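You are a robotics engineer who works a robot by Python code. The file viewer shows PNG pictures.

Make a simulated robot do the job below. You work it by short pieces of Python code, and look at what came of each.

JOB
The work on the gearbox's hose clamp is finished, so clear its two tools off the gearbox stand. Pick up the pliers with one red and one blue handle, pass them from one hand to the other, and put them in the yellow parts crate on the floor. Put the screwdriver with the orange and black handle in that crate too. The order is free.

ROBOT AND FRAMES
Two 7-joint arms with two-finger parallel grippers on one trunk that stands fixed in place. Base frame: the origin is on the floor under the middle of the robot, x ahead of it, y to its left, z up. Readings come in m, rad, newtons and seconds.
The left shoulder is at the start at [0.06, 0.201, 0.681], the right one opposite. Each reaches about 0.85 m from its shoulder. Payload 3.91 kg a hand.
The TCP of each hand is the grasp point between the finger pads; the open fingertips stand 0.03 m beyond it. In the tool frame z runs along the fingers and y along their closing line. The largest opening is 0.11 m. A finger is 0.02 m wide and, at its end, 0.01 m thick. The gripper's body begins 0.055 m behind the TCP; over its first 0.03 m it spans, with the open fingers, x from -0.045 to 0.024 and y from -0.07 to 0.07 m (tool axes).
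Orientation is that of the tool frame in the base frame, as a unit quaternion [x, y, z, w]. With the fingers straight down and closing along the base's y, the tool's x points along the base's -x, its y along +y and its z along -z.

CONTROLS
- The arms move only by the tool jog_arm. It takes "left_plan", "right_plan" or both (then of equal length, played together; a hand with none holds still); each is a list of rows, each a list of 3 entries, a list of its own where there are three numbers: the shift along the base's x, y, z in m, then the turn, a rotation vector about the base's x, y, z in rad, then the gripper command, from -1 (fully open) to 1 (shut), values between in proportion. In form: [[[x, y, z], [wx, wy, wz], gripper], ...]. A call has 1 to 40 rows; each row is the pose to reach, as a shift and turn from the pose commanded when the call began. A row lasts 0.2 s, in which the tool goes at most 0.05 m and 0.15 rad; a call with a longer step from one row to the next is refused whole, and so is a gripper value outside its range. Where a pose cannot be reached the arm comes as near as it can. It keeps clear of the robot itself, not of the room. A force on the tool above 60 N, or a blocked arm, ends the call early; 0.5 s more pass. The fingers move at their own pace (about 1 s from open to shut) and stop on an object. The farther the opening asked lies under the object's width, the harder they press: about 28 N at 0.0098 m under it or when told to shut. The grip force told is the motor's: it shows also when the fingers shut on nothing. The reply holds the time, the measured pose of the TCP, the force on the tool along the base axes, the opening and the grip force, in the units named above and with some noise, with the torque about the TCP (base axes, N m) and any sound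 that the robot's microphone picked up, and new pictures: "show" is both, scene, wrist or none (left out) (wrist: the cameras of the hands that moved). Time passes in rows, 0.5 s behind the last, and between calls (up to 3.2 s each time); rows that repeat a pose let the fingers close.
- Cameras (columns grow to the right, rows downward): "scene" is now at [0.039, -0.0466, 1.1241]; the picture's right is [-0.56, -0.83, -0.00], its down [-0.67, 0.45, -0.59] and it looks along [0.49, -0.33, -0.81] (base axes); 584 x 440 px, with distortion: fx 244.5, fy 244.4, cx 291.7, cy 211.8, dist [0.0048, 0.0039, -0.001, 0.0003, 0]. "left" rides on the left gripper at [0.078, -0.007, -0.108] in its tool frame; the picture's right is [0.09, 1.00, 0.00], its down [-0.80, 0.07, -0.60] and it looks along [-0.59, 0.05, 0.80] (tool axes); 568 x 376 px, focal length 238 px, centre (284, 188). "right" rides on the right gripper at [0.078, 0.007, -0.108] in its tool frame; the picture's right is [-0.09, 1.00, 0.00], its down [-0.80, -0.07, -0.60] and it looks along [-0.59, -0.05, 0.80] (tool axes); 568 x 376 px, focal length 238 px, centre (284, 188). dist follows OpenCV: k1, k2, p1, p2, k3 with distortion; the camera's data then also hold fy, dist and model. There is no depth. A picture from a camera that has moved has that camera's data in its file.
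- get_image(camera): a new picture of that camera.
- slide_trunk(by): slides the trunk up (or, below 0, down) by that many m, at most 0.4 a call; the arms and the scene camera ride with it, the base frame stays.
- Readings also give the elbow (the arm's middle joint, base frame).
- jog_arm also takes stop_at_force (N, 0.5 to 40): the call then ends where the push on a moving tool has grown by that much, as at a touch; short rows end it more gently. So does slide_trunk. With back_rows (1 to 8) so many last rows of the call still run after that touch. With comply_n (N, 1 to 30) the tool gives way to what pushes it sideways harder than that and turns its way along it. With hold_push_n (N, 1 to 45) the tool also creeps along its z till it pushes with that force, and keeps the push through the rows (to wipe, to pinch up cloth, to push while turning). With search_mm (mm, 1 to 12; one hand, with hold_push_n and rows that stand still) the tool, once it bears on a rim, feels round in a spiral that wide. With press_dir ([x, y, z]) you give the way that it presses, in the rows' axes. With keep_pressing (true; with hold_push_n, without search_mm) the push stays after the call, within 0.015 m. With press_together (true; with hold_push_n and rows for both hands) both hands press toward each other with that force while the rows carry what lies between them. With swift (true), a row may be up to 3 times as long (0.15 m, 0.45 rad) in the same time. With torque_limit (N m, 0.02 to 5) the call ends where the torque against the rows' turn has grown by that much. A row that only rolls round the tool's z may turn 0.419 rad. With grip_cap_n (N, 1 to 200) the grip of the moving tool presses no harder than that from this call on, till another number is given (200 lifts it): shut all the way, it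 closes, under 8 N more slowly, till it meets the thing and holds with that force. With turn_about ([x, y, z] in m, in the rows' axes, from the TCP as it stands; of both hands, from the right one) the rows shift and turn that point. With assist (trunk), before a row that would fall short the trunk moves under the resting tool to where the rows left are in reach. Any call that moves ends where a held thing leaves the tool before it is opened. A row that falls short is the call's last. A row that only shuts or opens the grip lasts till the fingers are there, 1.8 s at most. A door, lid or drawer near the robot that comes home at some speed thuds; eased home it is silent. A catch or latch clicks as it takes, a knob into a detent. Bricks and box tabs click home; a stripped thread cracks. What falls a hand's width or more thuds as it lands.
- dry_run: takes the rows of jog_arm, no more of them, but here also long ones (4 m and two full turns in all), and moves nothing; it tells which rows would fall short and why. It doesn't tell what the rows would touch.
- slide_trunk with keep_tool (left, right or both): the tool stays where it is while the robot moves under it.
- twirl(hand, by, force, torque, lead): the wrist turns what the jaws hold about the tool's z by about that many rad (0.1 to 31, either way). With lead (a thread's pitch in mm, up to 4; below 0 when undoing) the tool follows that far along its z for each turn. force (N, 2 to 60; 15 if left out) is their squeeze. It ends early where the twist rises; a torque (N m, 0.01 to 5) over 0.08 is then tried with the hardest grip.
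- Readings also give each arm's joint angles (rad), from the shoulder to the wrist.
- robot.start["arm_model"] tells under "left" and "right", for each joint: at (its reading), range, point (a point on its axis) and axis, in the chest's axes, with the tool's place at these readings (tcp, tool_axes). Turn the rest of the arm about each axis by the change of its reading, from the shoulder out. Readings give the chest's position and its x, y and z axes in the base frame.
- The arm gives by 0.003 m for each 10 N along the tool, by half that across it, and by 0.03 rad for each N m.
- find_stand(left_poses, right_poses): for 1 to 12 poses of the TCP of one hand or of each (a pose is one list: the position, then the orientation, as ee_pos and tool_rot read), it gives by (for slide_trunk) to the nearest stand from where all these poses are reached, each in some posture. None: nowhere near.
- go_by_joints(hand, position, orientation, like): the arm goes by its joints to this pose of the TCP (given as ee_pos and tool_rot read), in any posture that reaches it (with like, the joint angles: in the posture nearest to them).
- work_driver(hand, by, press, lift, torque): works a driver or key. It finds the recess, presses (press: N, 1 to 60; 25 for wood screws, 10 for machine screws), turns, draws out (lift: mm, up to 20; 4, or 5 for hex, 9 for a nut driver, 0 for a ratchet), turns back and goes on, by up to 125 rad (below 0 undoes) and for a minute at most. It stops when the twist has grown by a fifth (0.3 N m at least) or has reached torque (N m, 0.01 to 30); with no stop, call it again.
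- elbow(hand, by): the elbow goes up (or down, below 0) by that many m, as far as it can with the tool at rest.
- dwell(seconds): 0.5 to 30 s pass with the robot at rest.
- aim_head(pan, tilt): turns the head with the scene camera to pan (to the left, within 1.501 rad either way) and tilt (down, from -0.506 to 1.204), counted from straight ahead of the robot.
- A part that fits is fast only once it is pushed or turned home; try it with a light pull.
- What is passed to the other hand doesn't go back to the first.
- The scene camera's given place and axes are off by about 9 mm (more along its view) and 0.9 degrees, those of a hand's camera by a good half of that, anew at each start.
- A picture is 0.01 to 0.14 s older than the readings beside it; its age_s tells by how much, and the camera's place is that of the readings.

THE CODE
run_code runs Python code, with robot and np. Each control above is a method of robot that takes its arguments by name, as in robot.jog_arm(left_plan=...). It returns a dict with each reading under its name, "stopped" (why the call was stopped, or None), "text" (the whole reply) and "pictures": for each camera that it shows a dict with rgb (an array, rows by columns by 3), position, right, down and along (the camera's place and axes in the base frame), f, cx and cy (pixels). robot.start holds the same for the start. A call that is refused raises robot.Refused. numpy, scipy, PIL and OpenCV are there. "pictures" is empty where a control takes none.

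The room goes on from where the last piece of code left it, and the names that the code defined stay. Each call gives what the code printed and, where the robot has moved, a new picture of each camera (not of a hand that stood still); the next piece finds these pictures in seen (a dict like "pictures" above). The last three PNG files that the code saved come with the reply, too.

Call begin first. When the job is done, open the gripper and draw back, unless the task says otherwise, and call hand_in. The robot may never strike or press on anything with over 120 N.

Request:
begin()

```text
The code runs in /workdir/runs/start0.
time: 0.0
left_ee_pos: [0.4384, -0.0799, 0.6588]
left_tool_rot: [0.0, 1.0, 0.0, 0.0]
left_wrist_force: [-0.3, -0.2, 0.3]
left_moment: [-0.01, 0.02, 0.0]
left_opening: 0.1099
left_grasp_force: 0.1
left_joint angles: [-0.773, 0.77, -0.099, 1.367, -0.209, 1.243, 0.785]
left_elbow: [0.2237, 0.1301, 0.9687]
right_ee_pos: [0.3688, -0.4394, 0.6147]
right_tool_rot: [0.0, 1.0, 0.001, -0.001]
right_wrist_force: [-0.7, 0.3, -0.7]
right_moment: [0.03, -0.01, 0.01]
right_opening: 0.1101
right_grasp_force: 0.0
right_joint angles: [0.421, 0.192, -0.11, 1.768, -0.328, 1.026, -0.377]
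right_elbow: [0.1184, -0.3398, 0.9836]
trunk travel left (down, up): [-0.125, 0.465]
chest position: [0.0012, -0.0012, 0.6798]
chest axes: [[1.0, 0.0, -0.0016], [0.0, 1.0, 0.0012], [0.0016, -0.0012, 1.0]]
head pan, tilt: [-0.593, 0.937]
at 0 s; pictures: scene, right, left
```

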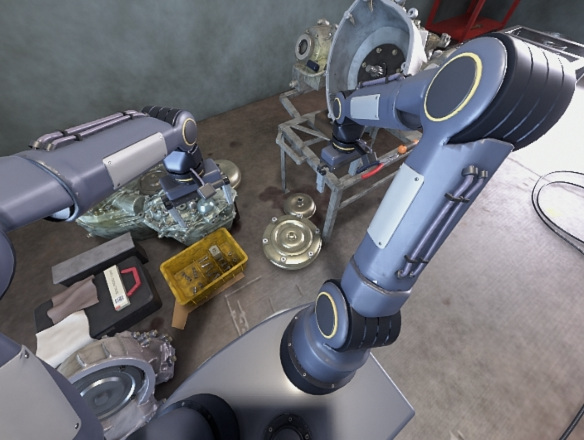

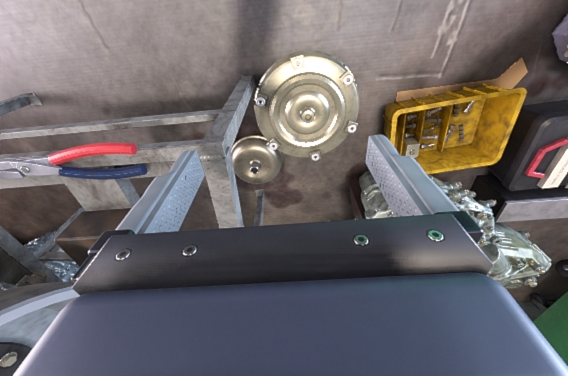

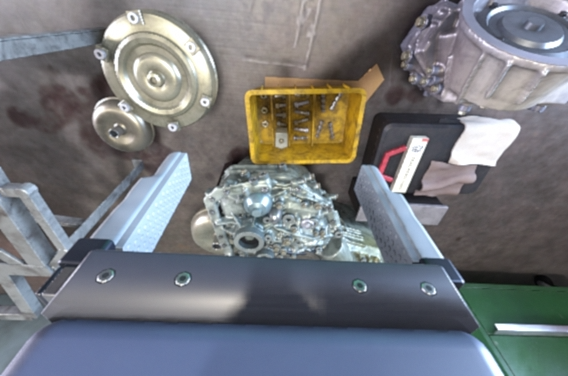

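```python
from PIL import Image
import cv2
def save(p,name,scale=2,crop=None):
    a=p['rgb']
    if crop: a=a[crop[1]:crop[3],crop[0]:crop[2]]
    Image.fromarray(a).resize((int(a.shape[1]*scale),int(a.shape[0]*scale)),Image.BICUBIC).save(name)
S=robot.start
print(S.keys())
for k,p in S['pictures'].items():
    print(k,{a:b for a,b in p.items() if a!='rgb'})
print(S['arm_model'])
save(S['pictures']['scene'],'s.png',2.5)
save(S['pictures']['right'],'r.png',2.5)
save(S['pictures']['left'],'l.png',2.5)
```

```text
dict_keys(['stopped', 'text', 'time', 'left_ee_pos', 'left_tool_rot', 'left_wrist_force', 'left_moment', 'left_opening', 'left_grasp_force', 'left_joint angles', 'left_elbow', 'right_ee_pos', 'right_tool_rot', 'right_wrist_force', 'right_moment', 'right_opening', 'right_grasp_force', 'right_joint angles', 'right_elbow', 'trunk travel left (down, up)', 'chest position', 'chest axes', 'head pan, tilt', 'pictures', 'arm_model'])
scene {'position': array([ 0.039 , -0.0466,  1.1241]), 'right': array([-5.585e-01, -8.295e-01, -1.000e-04]), 'down': array([-0.6696,  0.451 , -0.5901]), 'along': array([ 0.4896, -0.3295, -0.8073]), 'f': 244.5, 'cx': 291.7, 'cy': 211.8, 'fy': 244.4, 'dist': array([ 0.0048,  0.0039, -0.001 ,  0.0003,  0.    ]), 'model': 'radial', 'age_s': 0.014}
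right {'position': array([ 0.2912, -0.432 ,  0.7256]), 'right': array([8.820e-02, 9.961e-01, 7.000e-04]), 'down': array([ 0.8015, -0.0715,  0.5937]), 'along': array([ 0.5914, -0.0518, -0.8047]), 'f': 238.0, 'cx': 284.0, 'cy': 188.0, 'age_s': 0.045}
left {'position': array([ 0.3612, -0.0859,  0.7681]), 'right': array([-0.0881,  0.9961,  0.0029]), 'down': array([0.8021, 0.0692, 0.5932]), 'along': array([ 0.5907,  0.0546, -0.805 ]), 'f': 238.0, 'cx': 284.0, 'cy': 188.0, 'age_s': 0.031}
{'left': {'at': [-0.77405, 0.76917, -0.09948, 1.36572, -0.20892, 1.2432, 0.7854], 'range': [[-2.25147, 2.25147], [-1.46608, 2.05949], [-2.56563, 2.56563], [0.03491, 2.6529], [-2.86234, 2.86234], [-2.00713, 2.00713], [-3.00197, 3.00197]], 'point': [[0.0591, 0.1469, -0.151], [0.0589, 0.2022, 0.0001], [0.1092, 0.181, 0.0855], [0.2265, 0.1315, 0.2849], [0.2935, 0.0646, 0.253], [0.4357, -0.0775, 0.1853], [0.4358, -0.0776, 0.1153]], 'axis': [[-0.0015, 0.3441, 0.939], [0.6994, 0.6714, -0.2449], [-0.496, 0.2093, -0.8428], [0.6449, 0.7387, -0.1961], [-0.6703, 0.6699, 0.3192], [0.7071, 0.7072, 0.0005], [-0.0022, 0.0016, 1.0]], 'slides': [False, False, False, False, False, False, False], 'tcp': [0.4361, -0.0778, -0.0197], 'tool_axes': [[-1.0, 0.0, -0.0022], [0.0, 1.0, -0.0015], [0.0022, -0.0016, -1.0]]}, 'right': {'at': [0.42062, 0.19164, -0.11013, 1.76767, -0.32882, 1.02643, -0.37769], 'range': [[-2.25147, 2.25147], [-1.46608, 2.05949], [-2.56563, 2.56563], [0.03491, 2.6529], [-2.86234, 2.86234], [-2.00713, 2.00713], [-3.00197, 3.00197]], 'point': [[0.0591, -0.1456, -0.1507], [0.0589, -0.2006, 0.0006], [0.0764, -0.242, 0.0915], [0.1172, -0.3387, 0.3035], [0.1967, -0.3702, 0.252], [0.3656, -0.4374, 0.1427], [0.3658, -0.4375, 0.0727]], 'axis': [[0.0015, 0.3417, -0.9398], [0.4079, 0.8578, 0.3126], [0.1724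, -0.4086, 0.8963], [0.5039, 0.8184, 0.2762], [0.7963, -0.3163, -0.5156], [0.3689, 0.9295, -0.0005], [0.0023, -0.0014, -1.0]], 'slides': [False, False, False, False, False, False, False], 'tcp': [0.3661, -0.4377, -0.0624], 'tool_axes': [[-1.0, 0.0001, -0.0023], [0.0001, 1.0, -0.0014], [0.0023, -0.0014, -1.0]]}}
at 0 s; pictures: s.png, r.png, l.png
```

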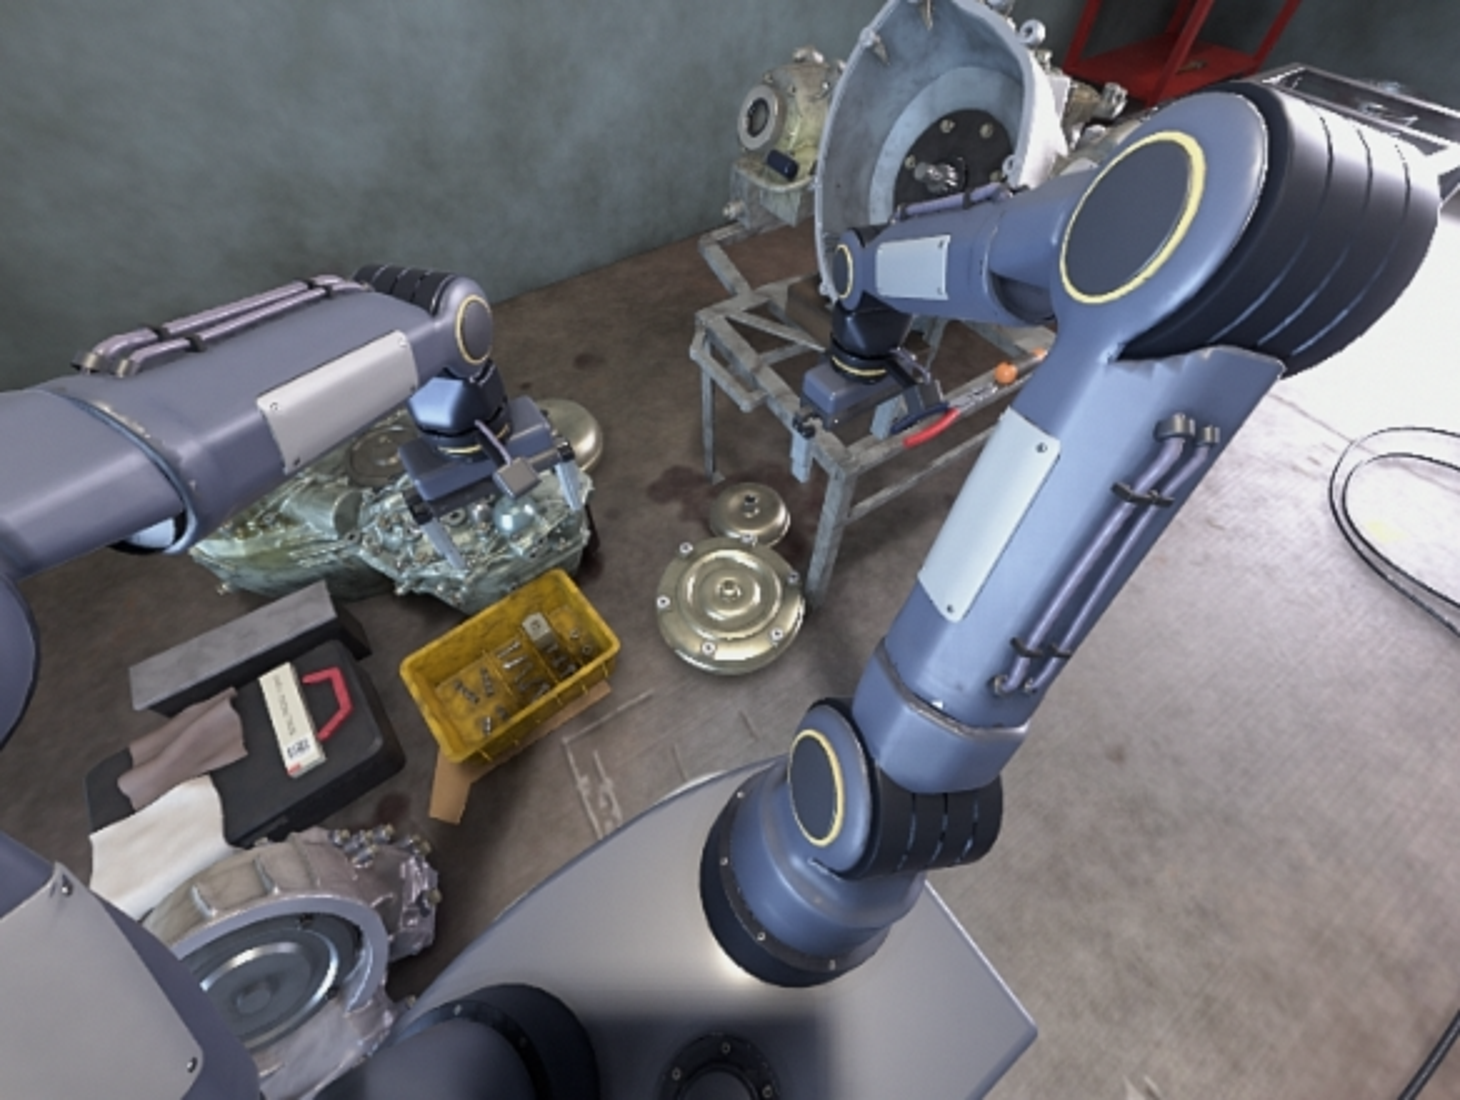

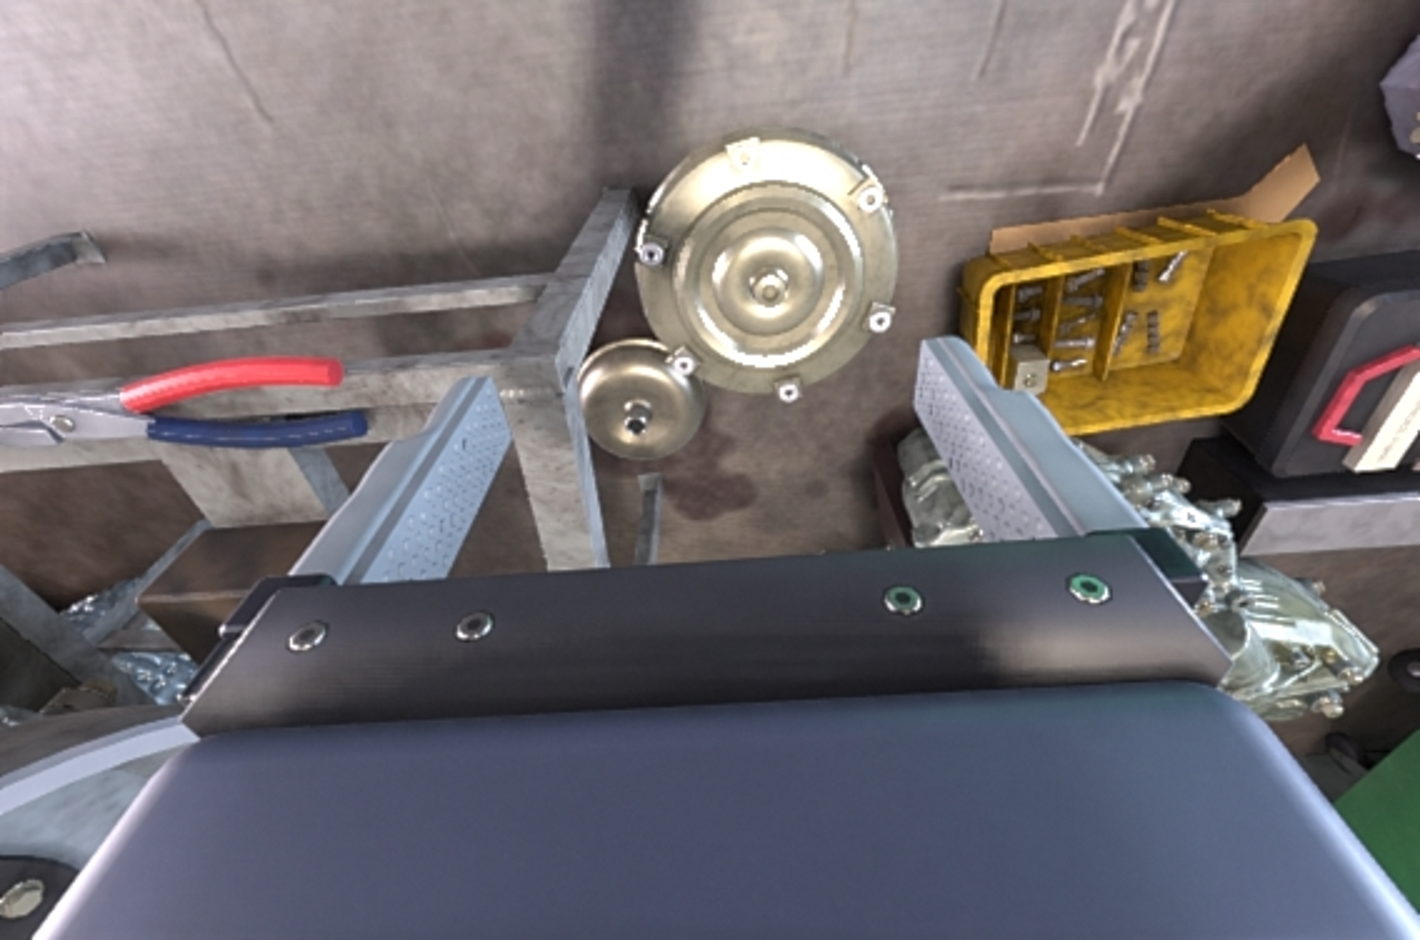

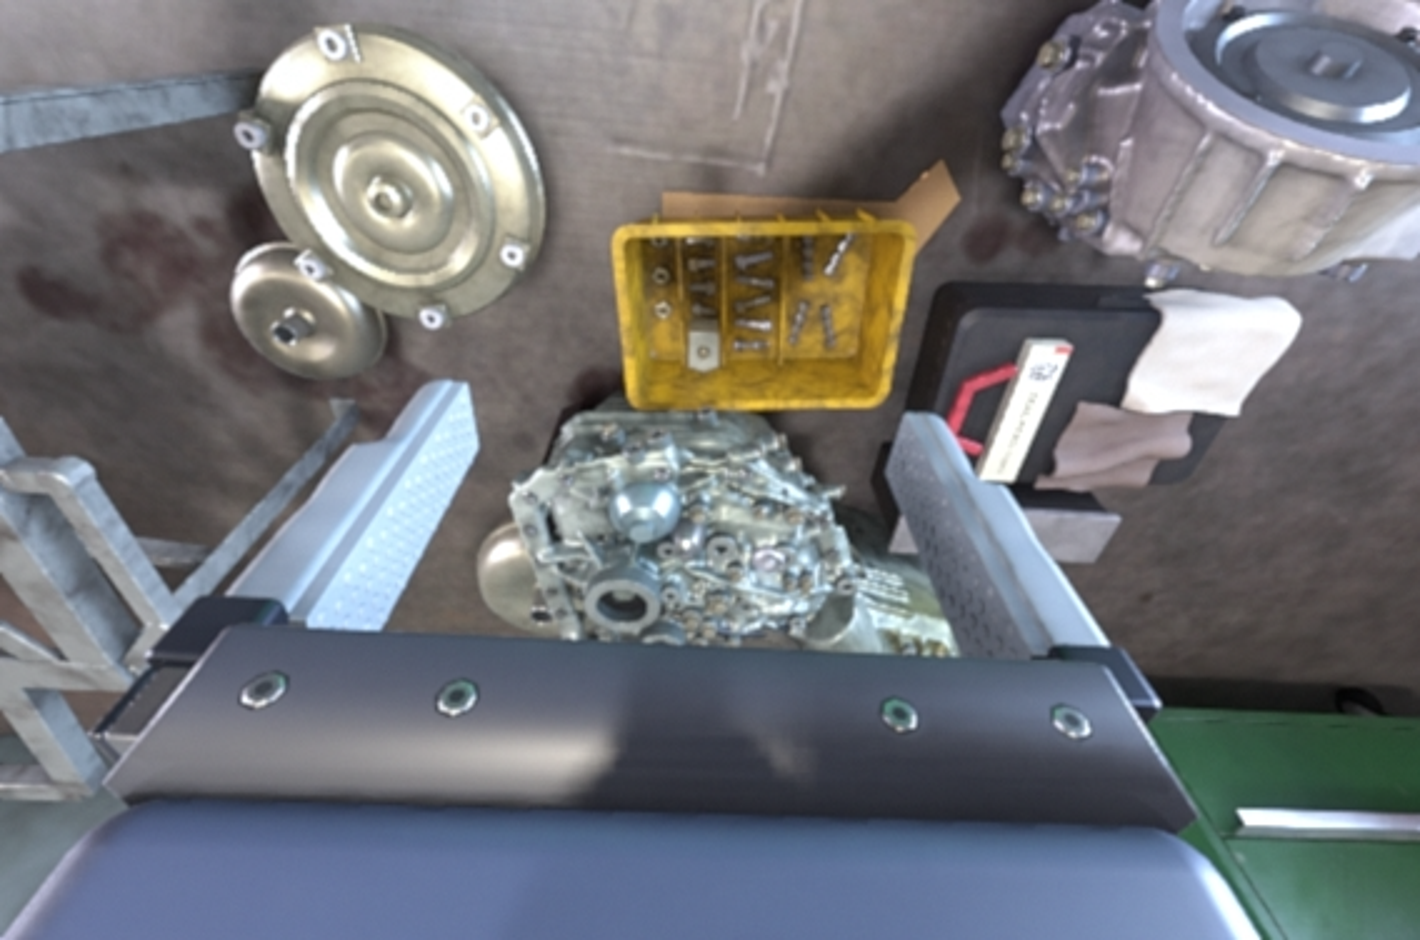

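```python
from scipy.spatial.transform import Rotation as R
np.set_printoptions(precision=4,suppress=True)
def ray(p,u,v):
    if 'dist' in p:
        K=np.array([[p['f'],0,p['cx']],[0,p.get('fy',p['f']),p['cy']],[0,0,1]])
        x,y=cv2.undistortPoints(np.array([[[u,v]]],float),K,np.array(p['dist'],float))[0,0]
    else:
        x=(u-p['cx'])/p['f'];y=(v-p['cy'])/p['f']
    d=np.array(p['along'])+x*np.array(p['right'])+y*np.array(p['down'])
    return np.array(p['position']),d/np.linalg.norm(d)
def onz(p,u,v,z):
    o,d=ray(p,u,v);return o+d*(z-o[2])/d[2]
def tri(*obs):
    A=np.zeros((3,3));b=np.zeros(3);rs=[]
    for p,u,v in obs:
        o,d=ray(p,u,v);M=np.eye(3)-np.outer(d,d);A+=M;b+=M@o;rs.append((o,M))
    x=np.linalg.solve(A,b)
    return x,[round(float(np.linalg.norm(M@(x-o))),4) for o,M in rs]
def proj(p,X):
    d=np.array(X)-p['position'];z=d@p['along']
    return np.array([p['cx']+p['f']*(d@p['right'])/z,p['cy']+p['f']*(d@p['down'])/z])
P0=S['pictures'];s0,r0,l0=P0['scene'],P0['right'],P0['left']
k=2.5
print('red end',tri((s0,908/k,441/k),(r0,341/k,372/k)))
print('red start',tri((s0,955/k,411/k),(r0,125/k,398/k)))
print('corner',tri((s0,845/k,465/k),(r0,545/k,355/k)))
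print('crate c1',tri((s0,400/k,667/k),(l0,885/k,405/k),(r0,1245/k,410/k)))
print('crate c2',tri((s0,562/k,568/k),(l0,630/k,405/k)))
print('crate c3',tri((s0,620/k,648/k),(l0,615/k,228/k),(r0,985/k,275/k)))
print('crate c4',tri((s0,455/k,762/k),(l0,912/k,222/k),(r0,1312/k,222/k)))
print('conv',tri((s0,730/k,587/k),(l0,390/k,198/k),(r0,768/k,288/k)))
save(s0,'s.png',6,(290,90,450,220))
```

```text
red end (array([ 0.3729, -0.5567,  0.5498]), [0.0043, 0.0043])
red start (array([ 0.3692, -0.6252,  0.5643]), [0.0039, 0.0039])
corner (array([ 0.4168, -0.5119,  0.479 ]), [0.015, 0.015])
crate c1 (array([0.7266, 0.1839, 0.101 ]), [0.0091, 0.0085, 0.0078])
crate c2 (array([ 0.689 , -0.134 ,  0.2117]), [0.0074, 0.0074])
crate c3 (array([ 0.5337, -0.1605,  0.1085]), [0.0152, 0.0093, 0.0136])
crate c4 (array([0.506 , 0.1542, 0.1038]), [0.015, 0.0097, 0.0094])
conv (array([ 0.5205, -0.3867,  0.126 ]), [0.0129, 0.0046, 0.0134])
at 0 s; pictures: s.png
```

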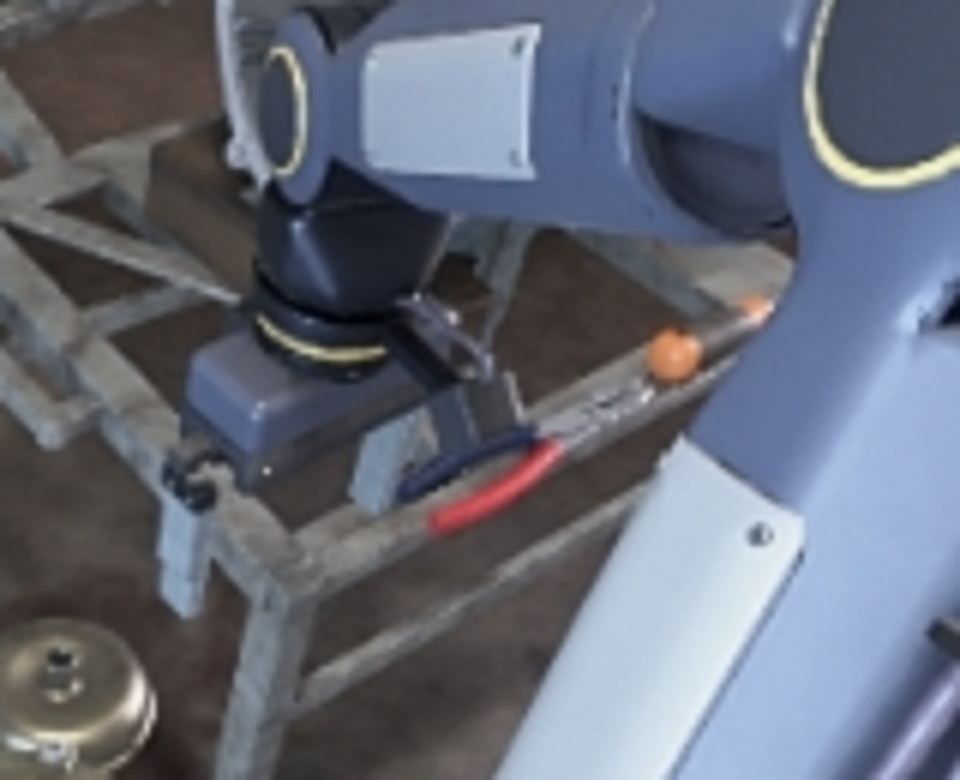

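```python
last=S
G={'left':-1.0,'right':-1.0}
def pose(h):
    return np.array(last[h+'_ee_pos'],float),R.from_quat(last[h+'_tool_rot'])
def plan(h,pos=None,rot=None,g=None,step=0.04,rstep=0.12,n=None,hold=1):
    p0,r0_=pose(h)
    dp=np.zeros(3) if pos is None else np.array(pos,float)-p0
    dr=np.zeros(3) if rot is None else (rot*r0_.inv()).as_rotvec()
    if n is None: n=int(max(1,np.ceil(np.linalg.norm(dp)/step),np.ceil(np.linalg.norm(dr)/rstep)))
    if g is None: g=G[h]
    rows=[[(dp*i/n).tolist(),(dr*i/n).tolist(),float(g)] for i in range(1,n+1)]
    rows+= [rows[-1]]*hold
    return rows
def rep(r,hs=('left','right')):
    print('stopped:',r.get('stopped'),'t',r.get('time'))
    for h in hs:
        print(h,np.array(r[h+'_ee_pos']),np.array(r[h+'_tool_rot']),'F',r[h+'_wrist_force'],'M',r[h+'_moment'],'open',r[h+'_opening'],'gf',r[h+'_grasp_force'],'elbow',r[h+'_elbow'])
    for l in r['text'].split('\n'):
        if not any(l.startswith(x) for x in ('time','left_','right_','chest','head','trunk')): print('  >',l)
def jog(h,rows,**kw):
    global last
    r=robot.jog_arm(**{h+'_plan':rows},**kw);last=r;G[h]=rows[-1][2];rep(r,(h,));return r
def mv(h,pos=None,rot=None,g=None,step=0.04,rstep=0.12,n=None,hold=1,**kw):
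    return jog(h,plan(h,pos,rot,g,step,rstep,n,hold),**kw)
def dry(h,pos=None,rot=None,**kw):
    r=robot.dry_run(**{h+'_plan':plan(h,pos,rot,hold=0,**kw)});print(r['text']);return r
def pic(c):
    r=robot.get_image(camera=c);return r['pictures'][c]
DOWN=R.from_quat([0,1,0,0])
mv('right',[0.33,-0.44,0.70])
rA=pic('right')
mv('right',[0.30,-0.60,0.70])
rB=pic('right')
r=robot.aim_head(pan=-0.95,tilt=0.85);last=r;sB=r['pictures']['scene']
save(rA,'a.png',2.5);save(rB,'b.png',2.5);save(sB,'s.png',2.5)
```

```text
stopped: None t 1.9
right [ 0.3297 -0.4395  0.7027] [ 0.     1.     0.001 -0.001] F [-0.3, 0.3, 0.4] M [0.0, -0.02, 0.0] open 0.1101 gf 0.1 elbow [0.0575, -0.3161, 0.9983]
  > right joints allow a turn about the tool's z of: [3.316, -2.443]
stopped: None t 3.5
right [ 0.2982 -0.6004  0.6998] [ 0.     1.     0.002 -0.001] F [-0.2, -0.5, -1.0] M [-0.04, 0.02, 0.01] open 0.1101 gf 0.1 elbow [0.1178, -0.3568, 0.9782]
  > right joints allow a turn about the tool's z of: [4.014, -2.094]
at 5 s; pictures: scene, right, a.png, b.png, s.png
```

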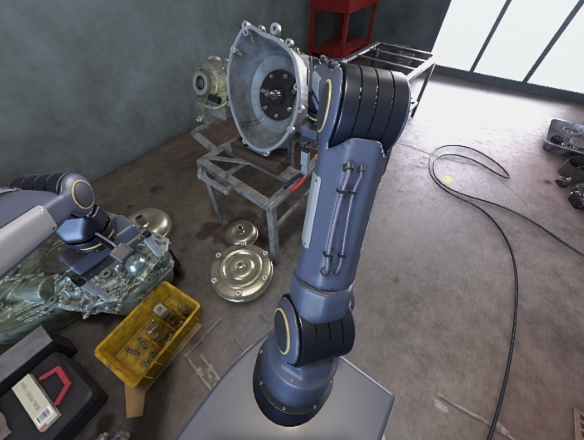

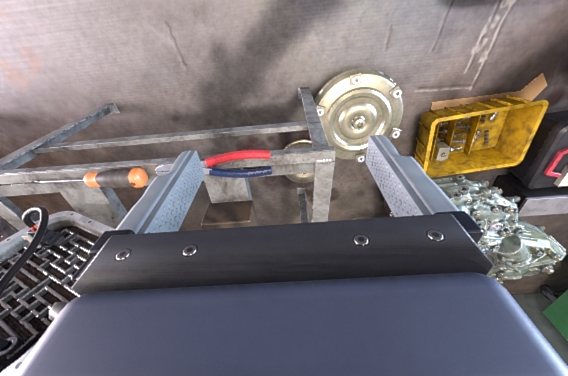

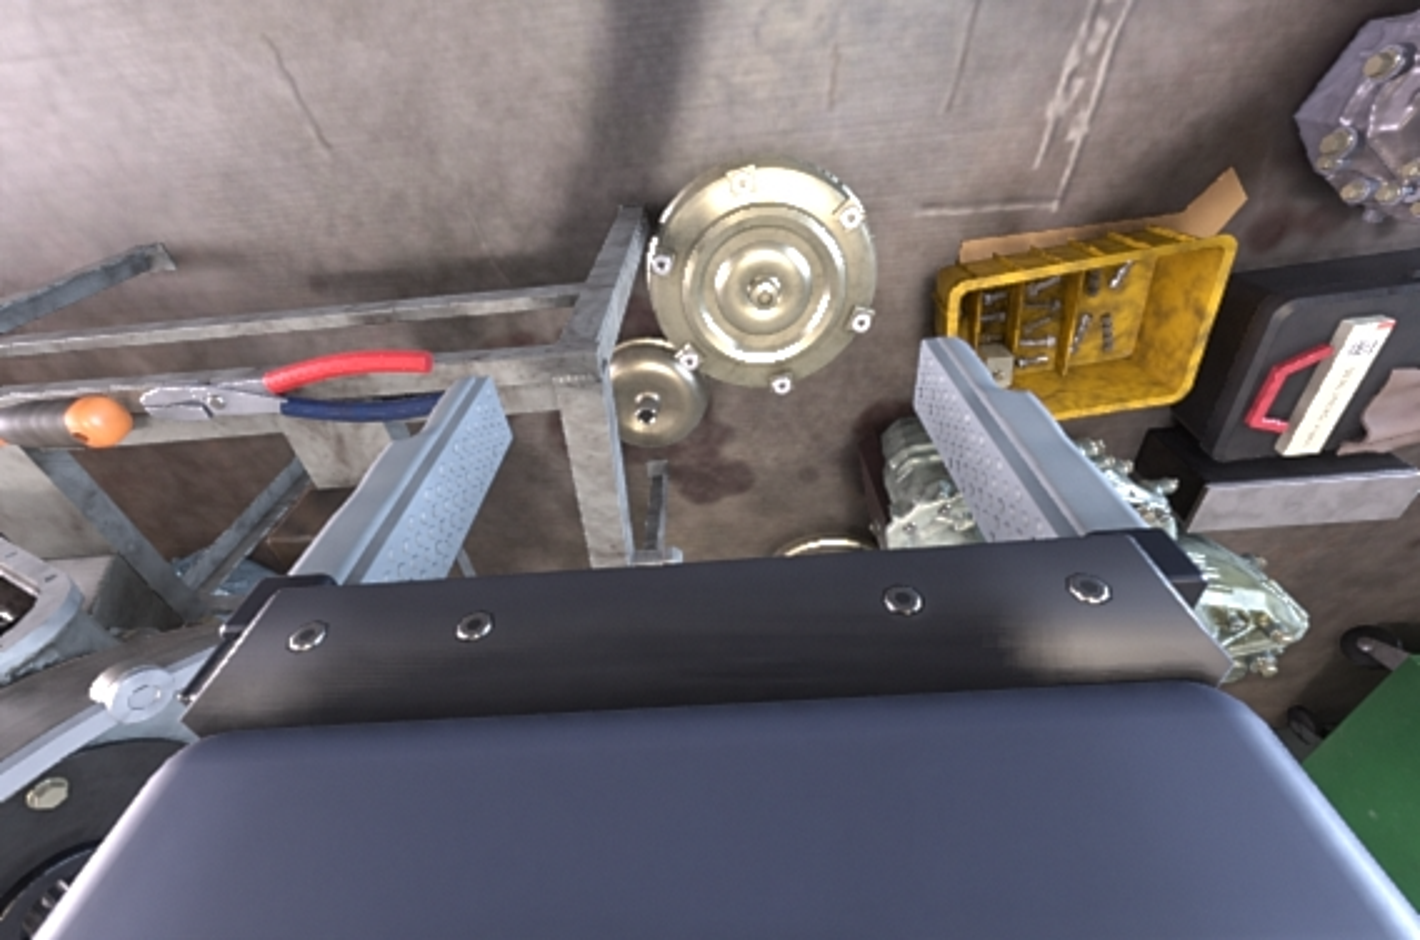

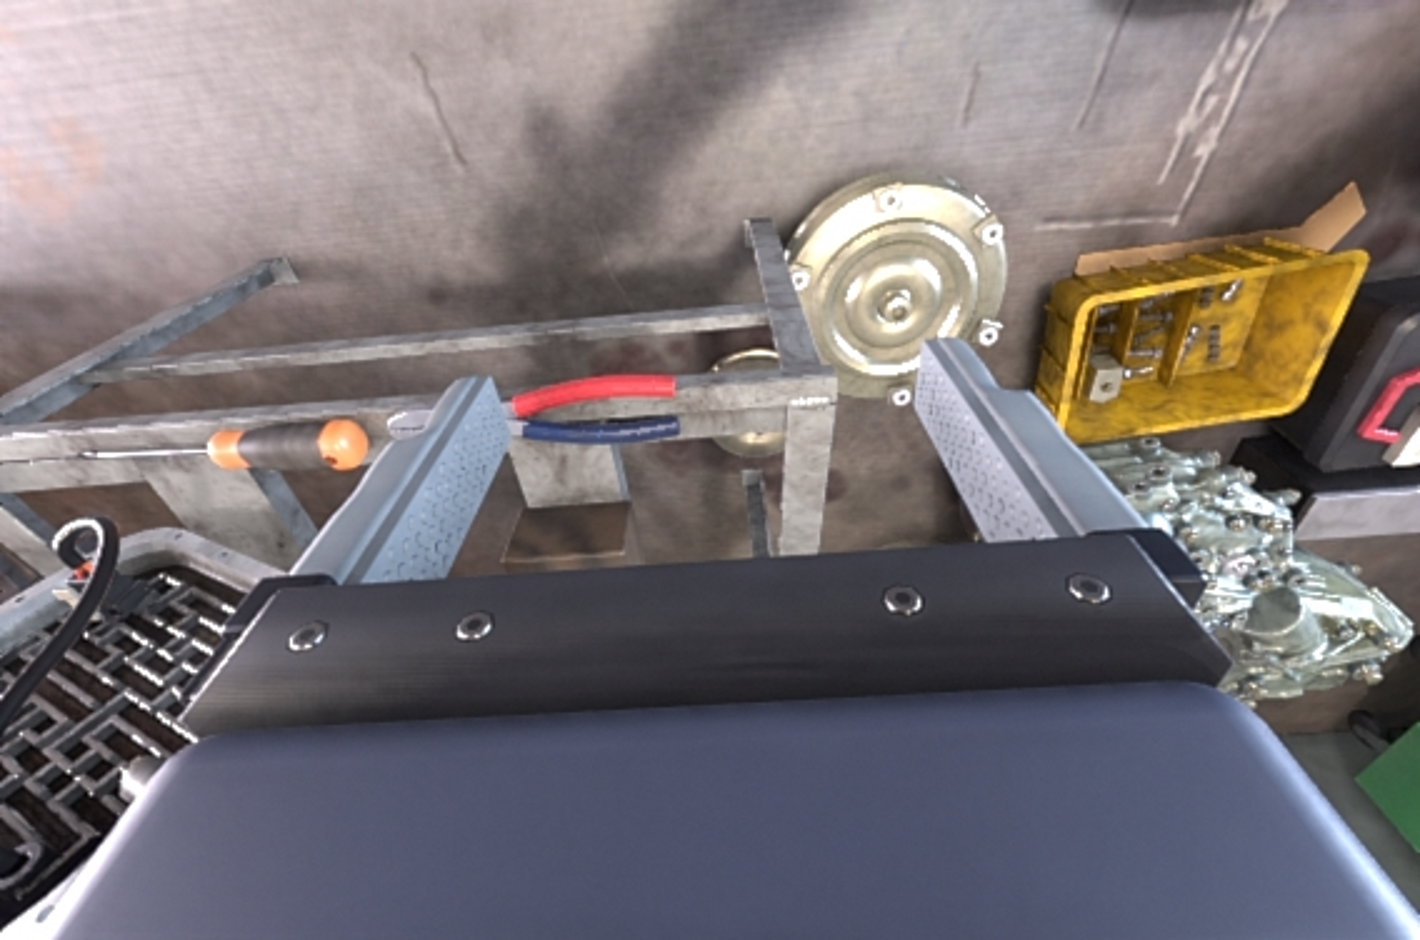

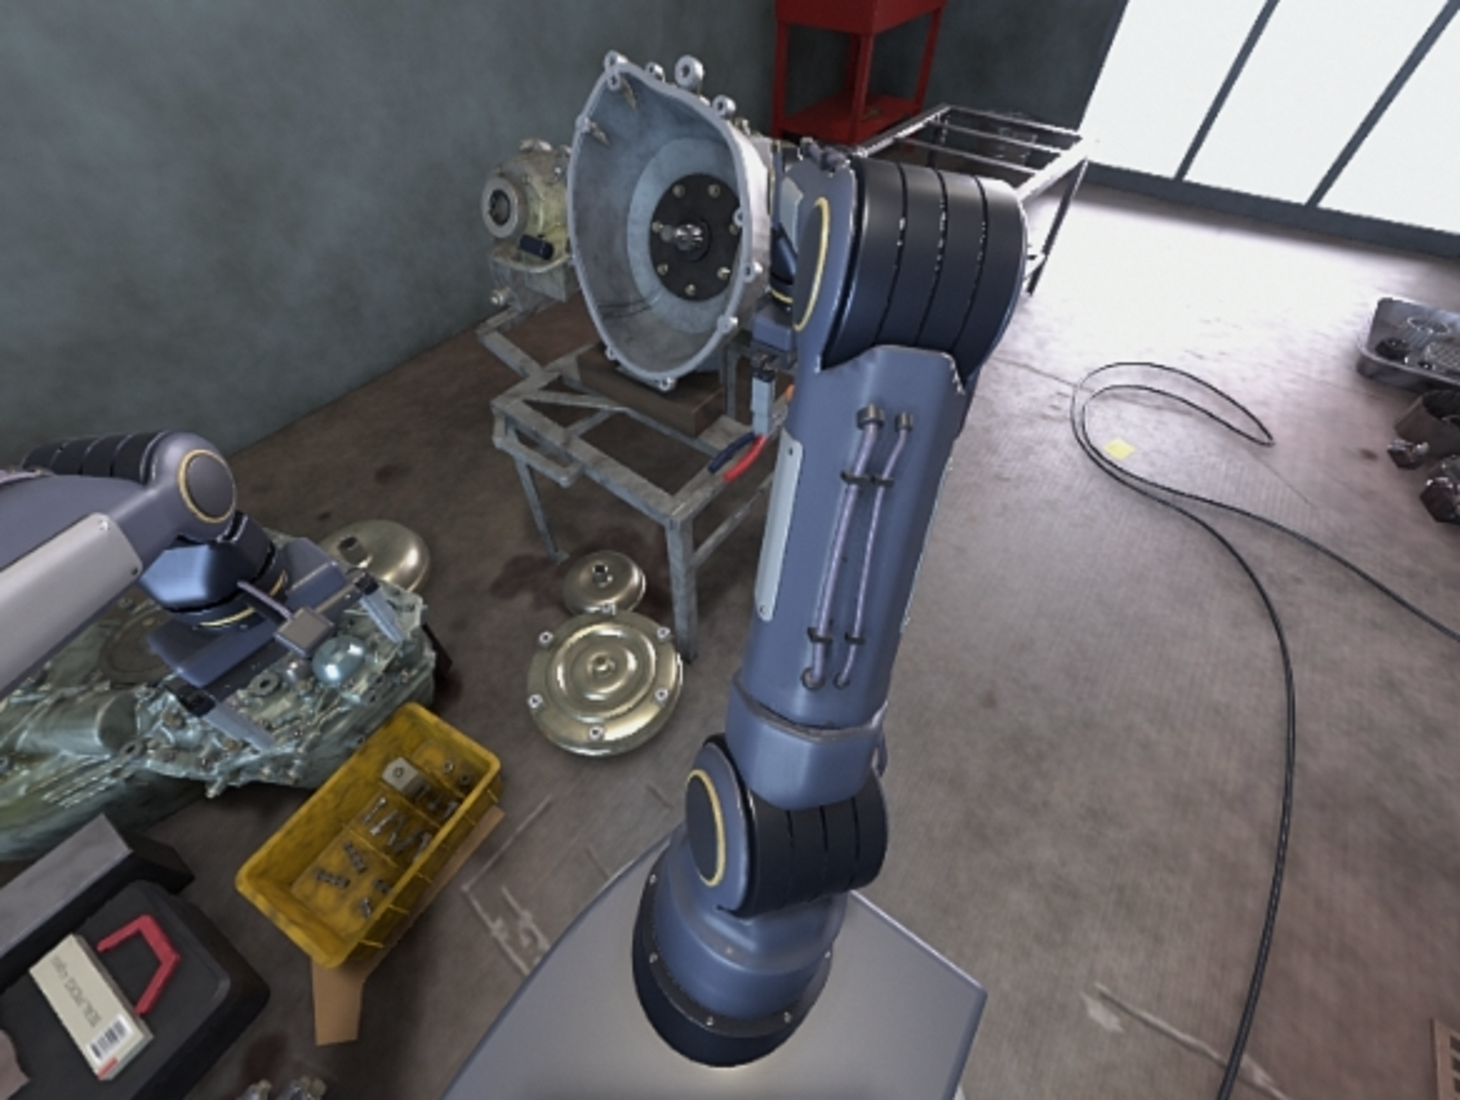

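```python
def T(*o): 
    x,e=tri(*[(p,u/2.5,v/2.5) for p,u,v in o]);return x,e
print('red end',T((r0,341,372),(rA,431,362),(rB,675,386)))
print('red start',T((r0,125,398),(rA,265,382),(rB,514,406)))
print('blue end',T((r0,366,422),(rB,679,427)))
print('blue start',T((r0,150,428),(rA,282,405),(rB,524,429)))
print('pivot',T((r0,63,423),(rA,218,402)))
print('tip',T((rA,140,400),(rB,388,425)))
print('sd butt',T((rA,100,421),(rB,343,445)))
print('rail corner',T((r0,560,390),(rA,598,378),(rB,832,400)))
print('rail inner corner',T((rA,562,410),(rB,785,424)))
print('conv',T((r0,768,288),(rA,763,292),(rB,895,307)))
print('crate c4',T((r0,1312,222),(rA,1233,237),(rB,1366,253)))
save(rA,'a.png',6,(0,120,260,200));save(rB,'b.png',5,(0,130,300,240));save(r0,'c.png',6,(0,120,260,200))
```

```text
red end (array([ 0.4134, -0.6322,  0.4512]), [0.0008, 0.001, 0.0013])
red start (array([ 0.4137, -0.7413,  0.4606]), [0.0008, 0.0011, 0.0013])
blue end (array([ 0.4452, -0.6331,  0.4499]), [0.0002, 0.0002])
blue start (array([ 0.4314, -0.739 ,  0.4613]), [0.0007, 0.0006, 0.001])
pivot (array([ 0.4243, -0.7792,  0.4637]), [0.0003, 0.0003])
tip (array([ 0.4173, -0.8282,  0.4651]), [0.0006, 0.0006])
sd butt (array([ 0.4303, -0.866 ,  0.465 ]), [0.0007, 0.0007])
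rail corner (array([ 0.4362, -0.525 ,  0.4472]), [0.0007, 0.0015, 0.0012])
rail inner corner (array([ 0.4594, -0.5574,  0.4415]), [0.0035, 0.0035])
conv (array([ 0.509 , -0.391 ,  0.1155]), [0.0017, 0.0008, 0.0012])
crate c4 (array([0.4888, 0.1325, 0.1239]), [0.0008, 0.0001, 0.0008])
at 5 s; pictures: a.png, b.png, c.png
```

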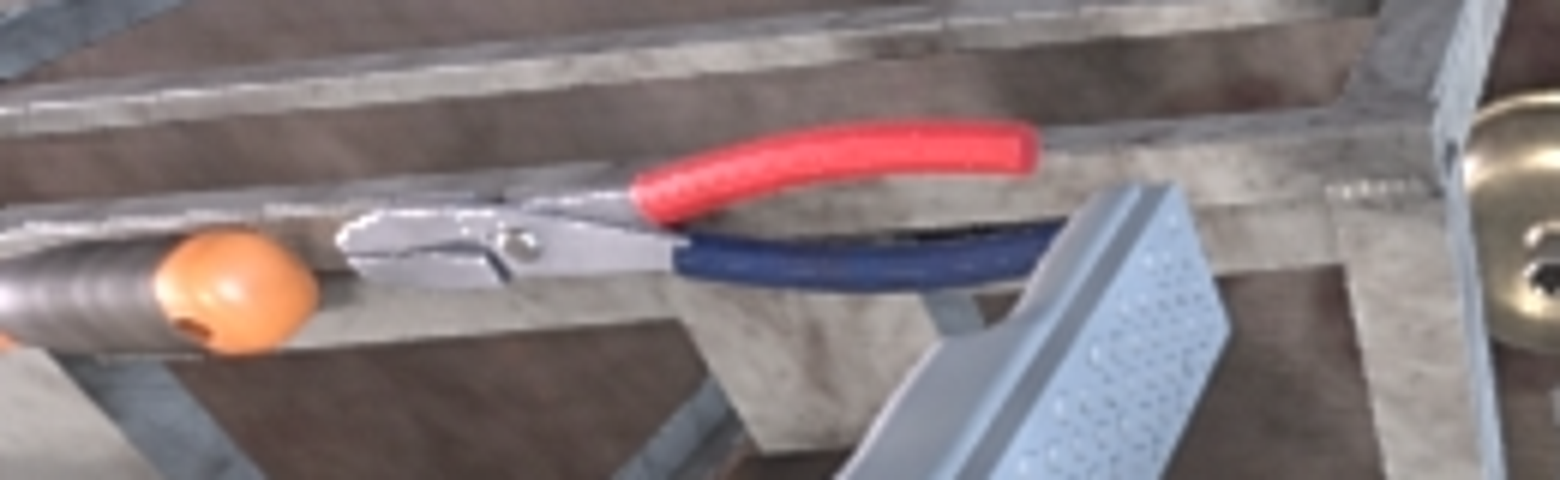

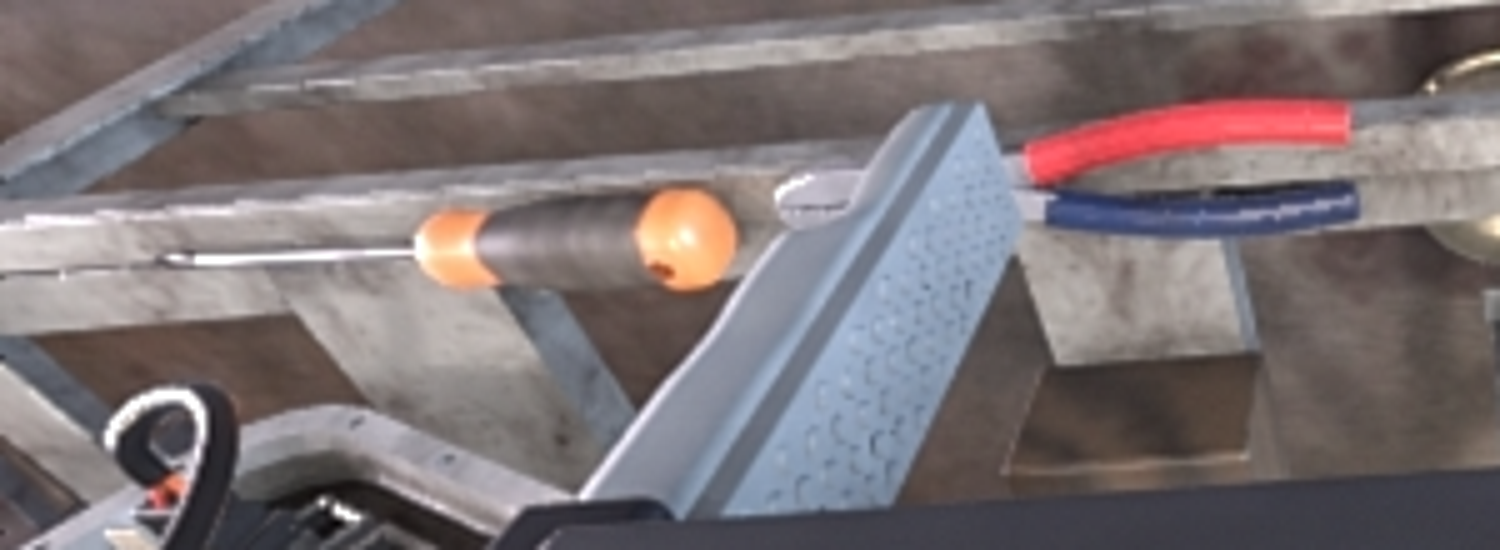

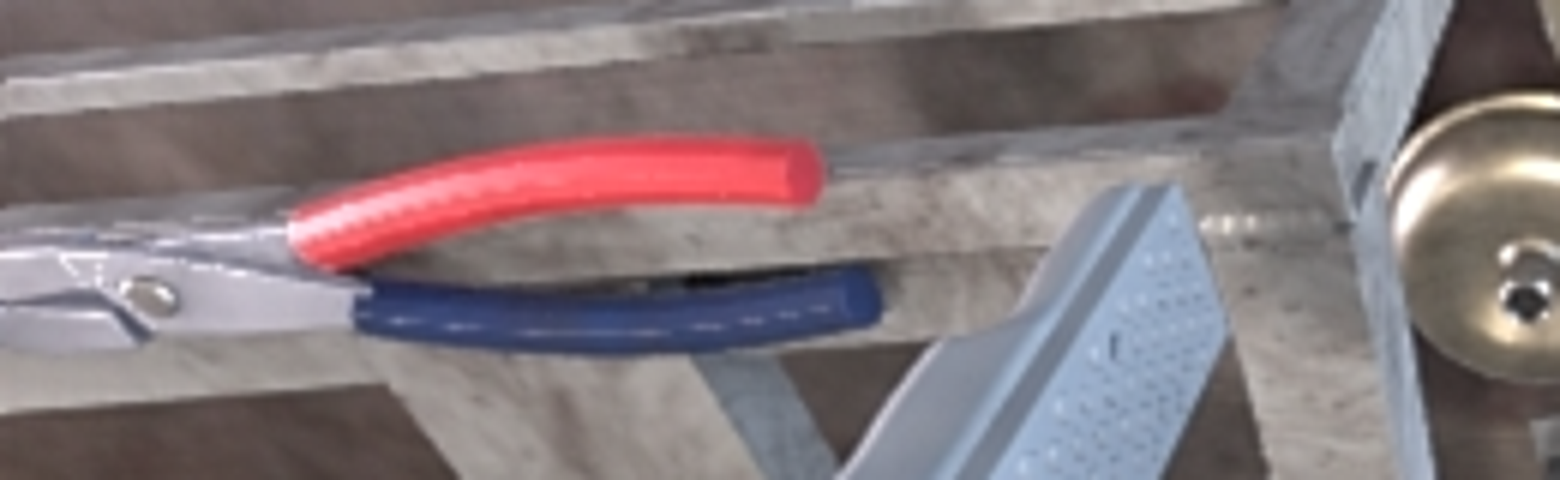

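```python
for uv in [(752,270),(728,323),(668,383),(740,215)]:
    print(uv,T((rA,135,693),(sB,*uv)))
def rz(a): return R.from_euler('z',a,degrees=True)
def rx(a): return R.from_euler('x',a,degrees=True)
def ry(a): return R.from_euler('y',a,degrees=True)
mv('right',[0.30,-0.50,0.72],rz(-90)*DOWN)
rC=pic('right')
mv('right',[0.30,-0.50,0.72],rx(-30)*rz(-90)*DOWN)
rD=pic('right')
mv('right',[0.40,-0.45,0.68],rx(-30)*rz(-90)*DOWN)
rE=pic('right')
save(rC,'a.png',2.5);save(rD,'b.png',2.5);save(rE,'c.png',2.5)
```

```text
(752, 270) (array([ 0.6096, -0.9244,  0.5854]), [0.0432, 0.0432])
(728, 323) (array([ 0.5684, -0.8336,  0.5858]), [0.003, 0.003])
(668, 383) (array([ 0.2558, -0.3784,  0.844 ]), [0.0372, 0.0372])
(740, 215) (array([-0.3528,  0.4051,  1.3225]), [0.059, 0.059])
stopped: None t 8.1
right [ 0.3013 -0.5004  0.7202] [ 0.708  0.706 -0.002 -0.003] F [0.1, -0.9, 0.2] M [0.02, -0.01, -0.02] open 0.1101 gf 0.0 elbow [0.0578, -0.3184, 0.9991]
  > right joints allow a turn about the tool's z of: [1.92, -3.84]
stopped: None t 9.7
right [ 0.3006 -0.4992  0.7198] [ 0.681  0.683 -0.185  0.187] F [0.0, -0.3, 0.1] M [0.01, 0.02, 0.01] open 0.1101 gf 0.0 elbow [0.0169, -0.3041, 1.0034]
  > right joints allow a turn about the tool's z of: [1.571, -4.538]
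stopped: None t 10.7
right [ 0.3981 -0.4491  0.6796] [ 0.683  0.683 -0.183  0.181] F [-0.4, -0.1, -0.6] M [-0.01, -0.03, 0.03] open 0.1101 gf 0.1 elbow [0.1123, -0.3257, 0.9887]
  > right joints allow a turn about the tool's z of: [1.222, -4.712]
at 11 s; pictures: scene, right, a.png, b.png, c.png
```

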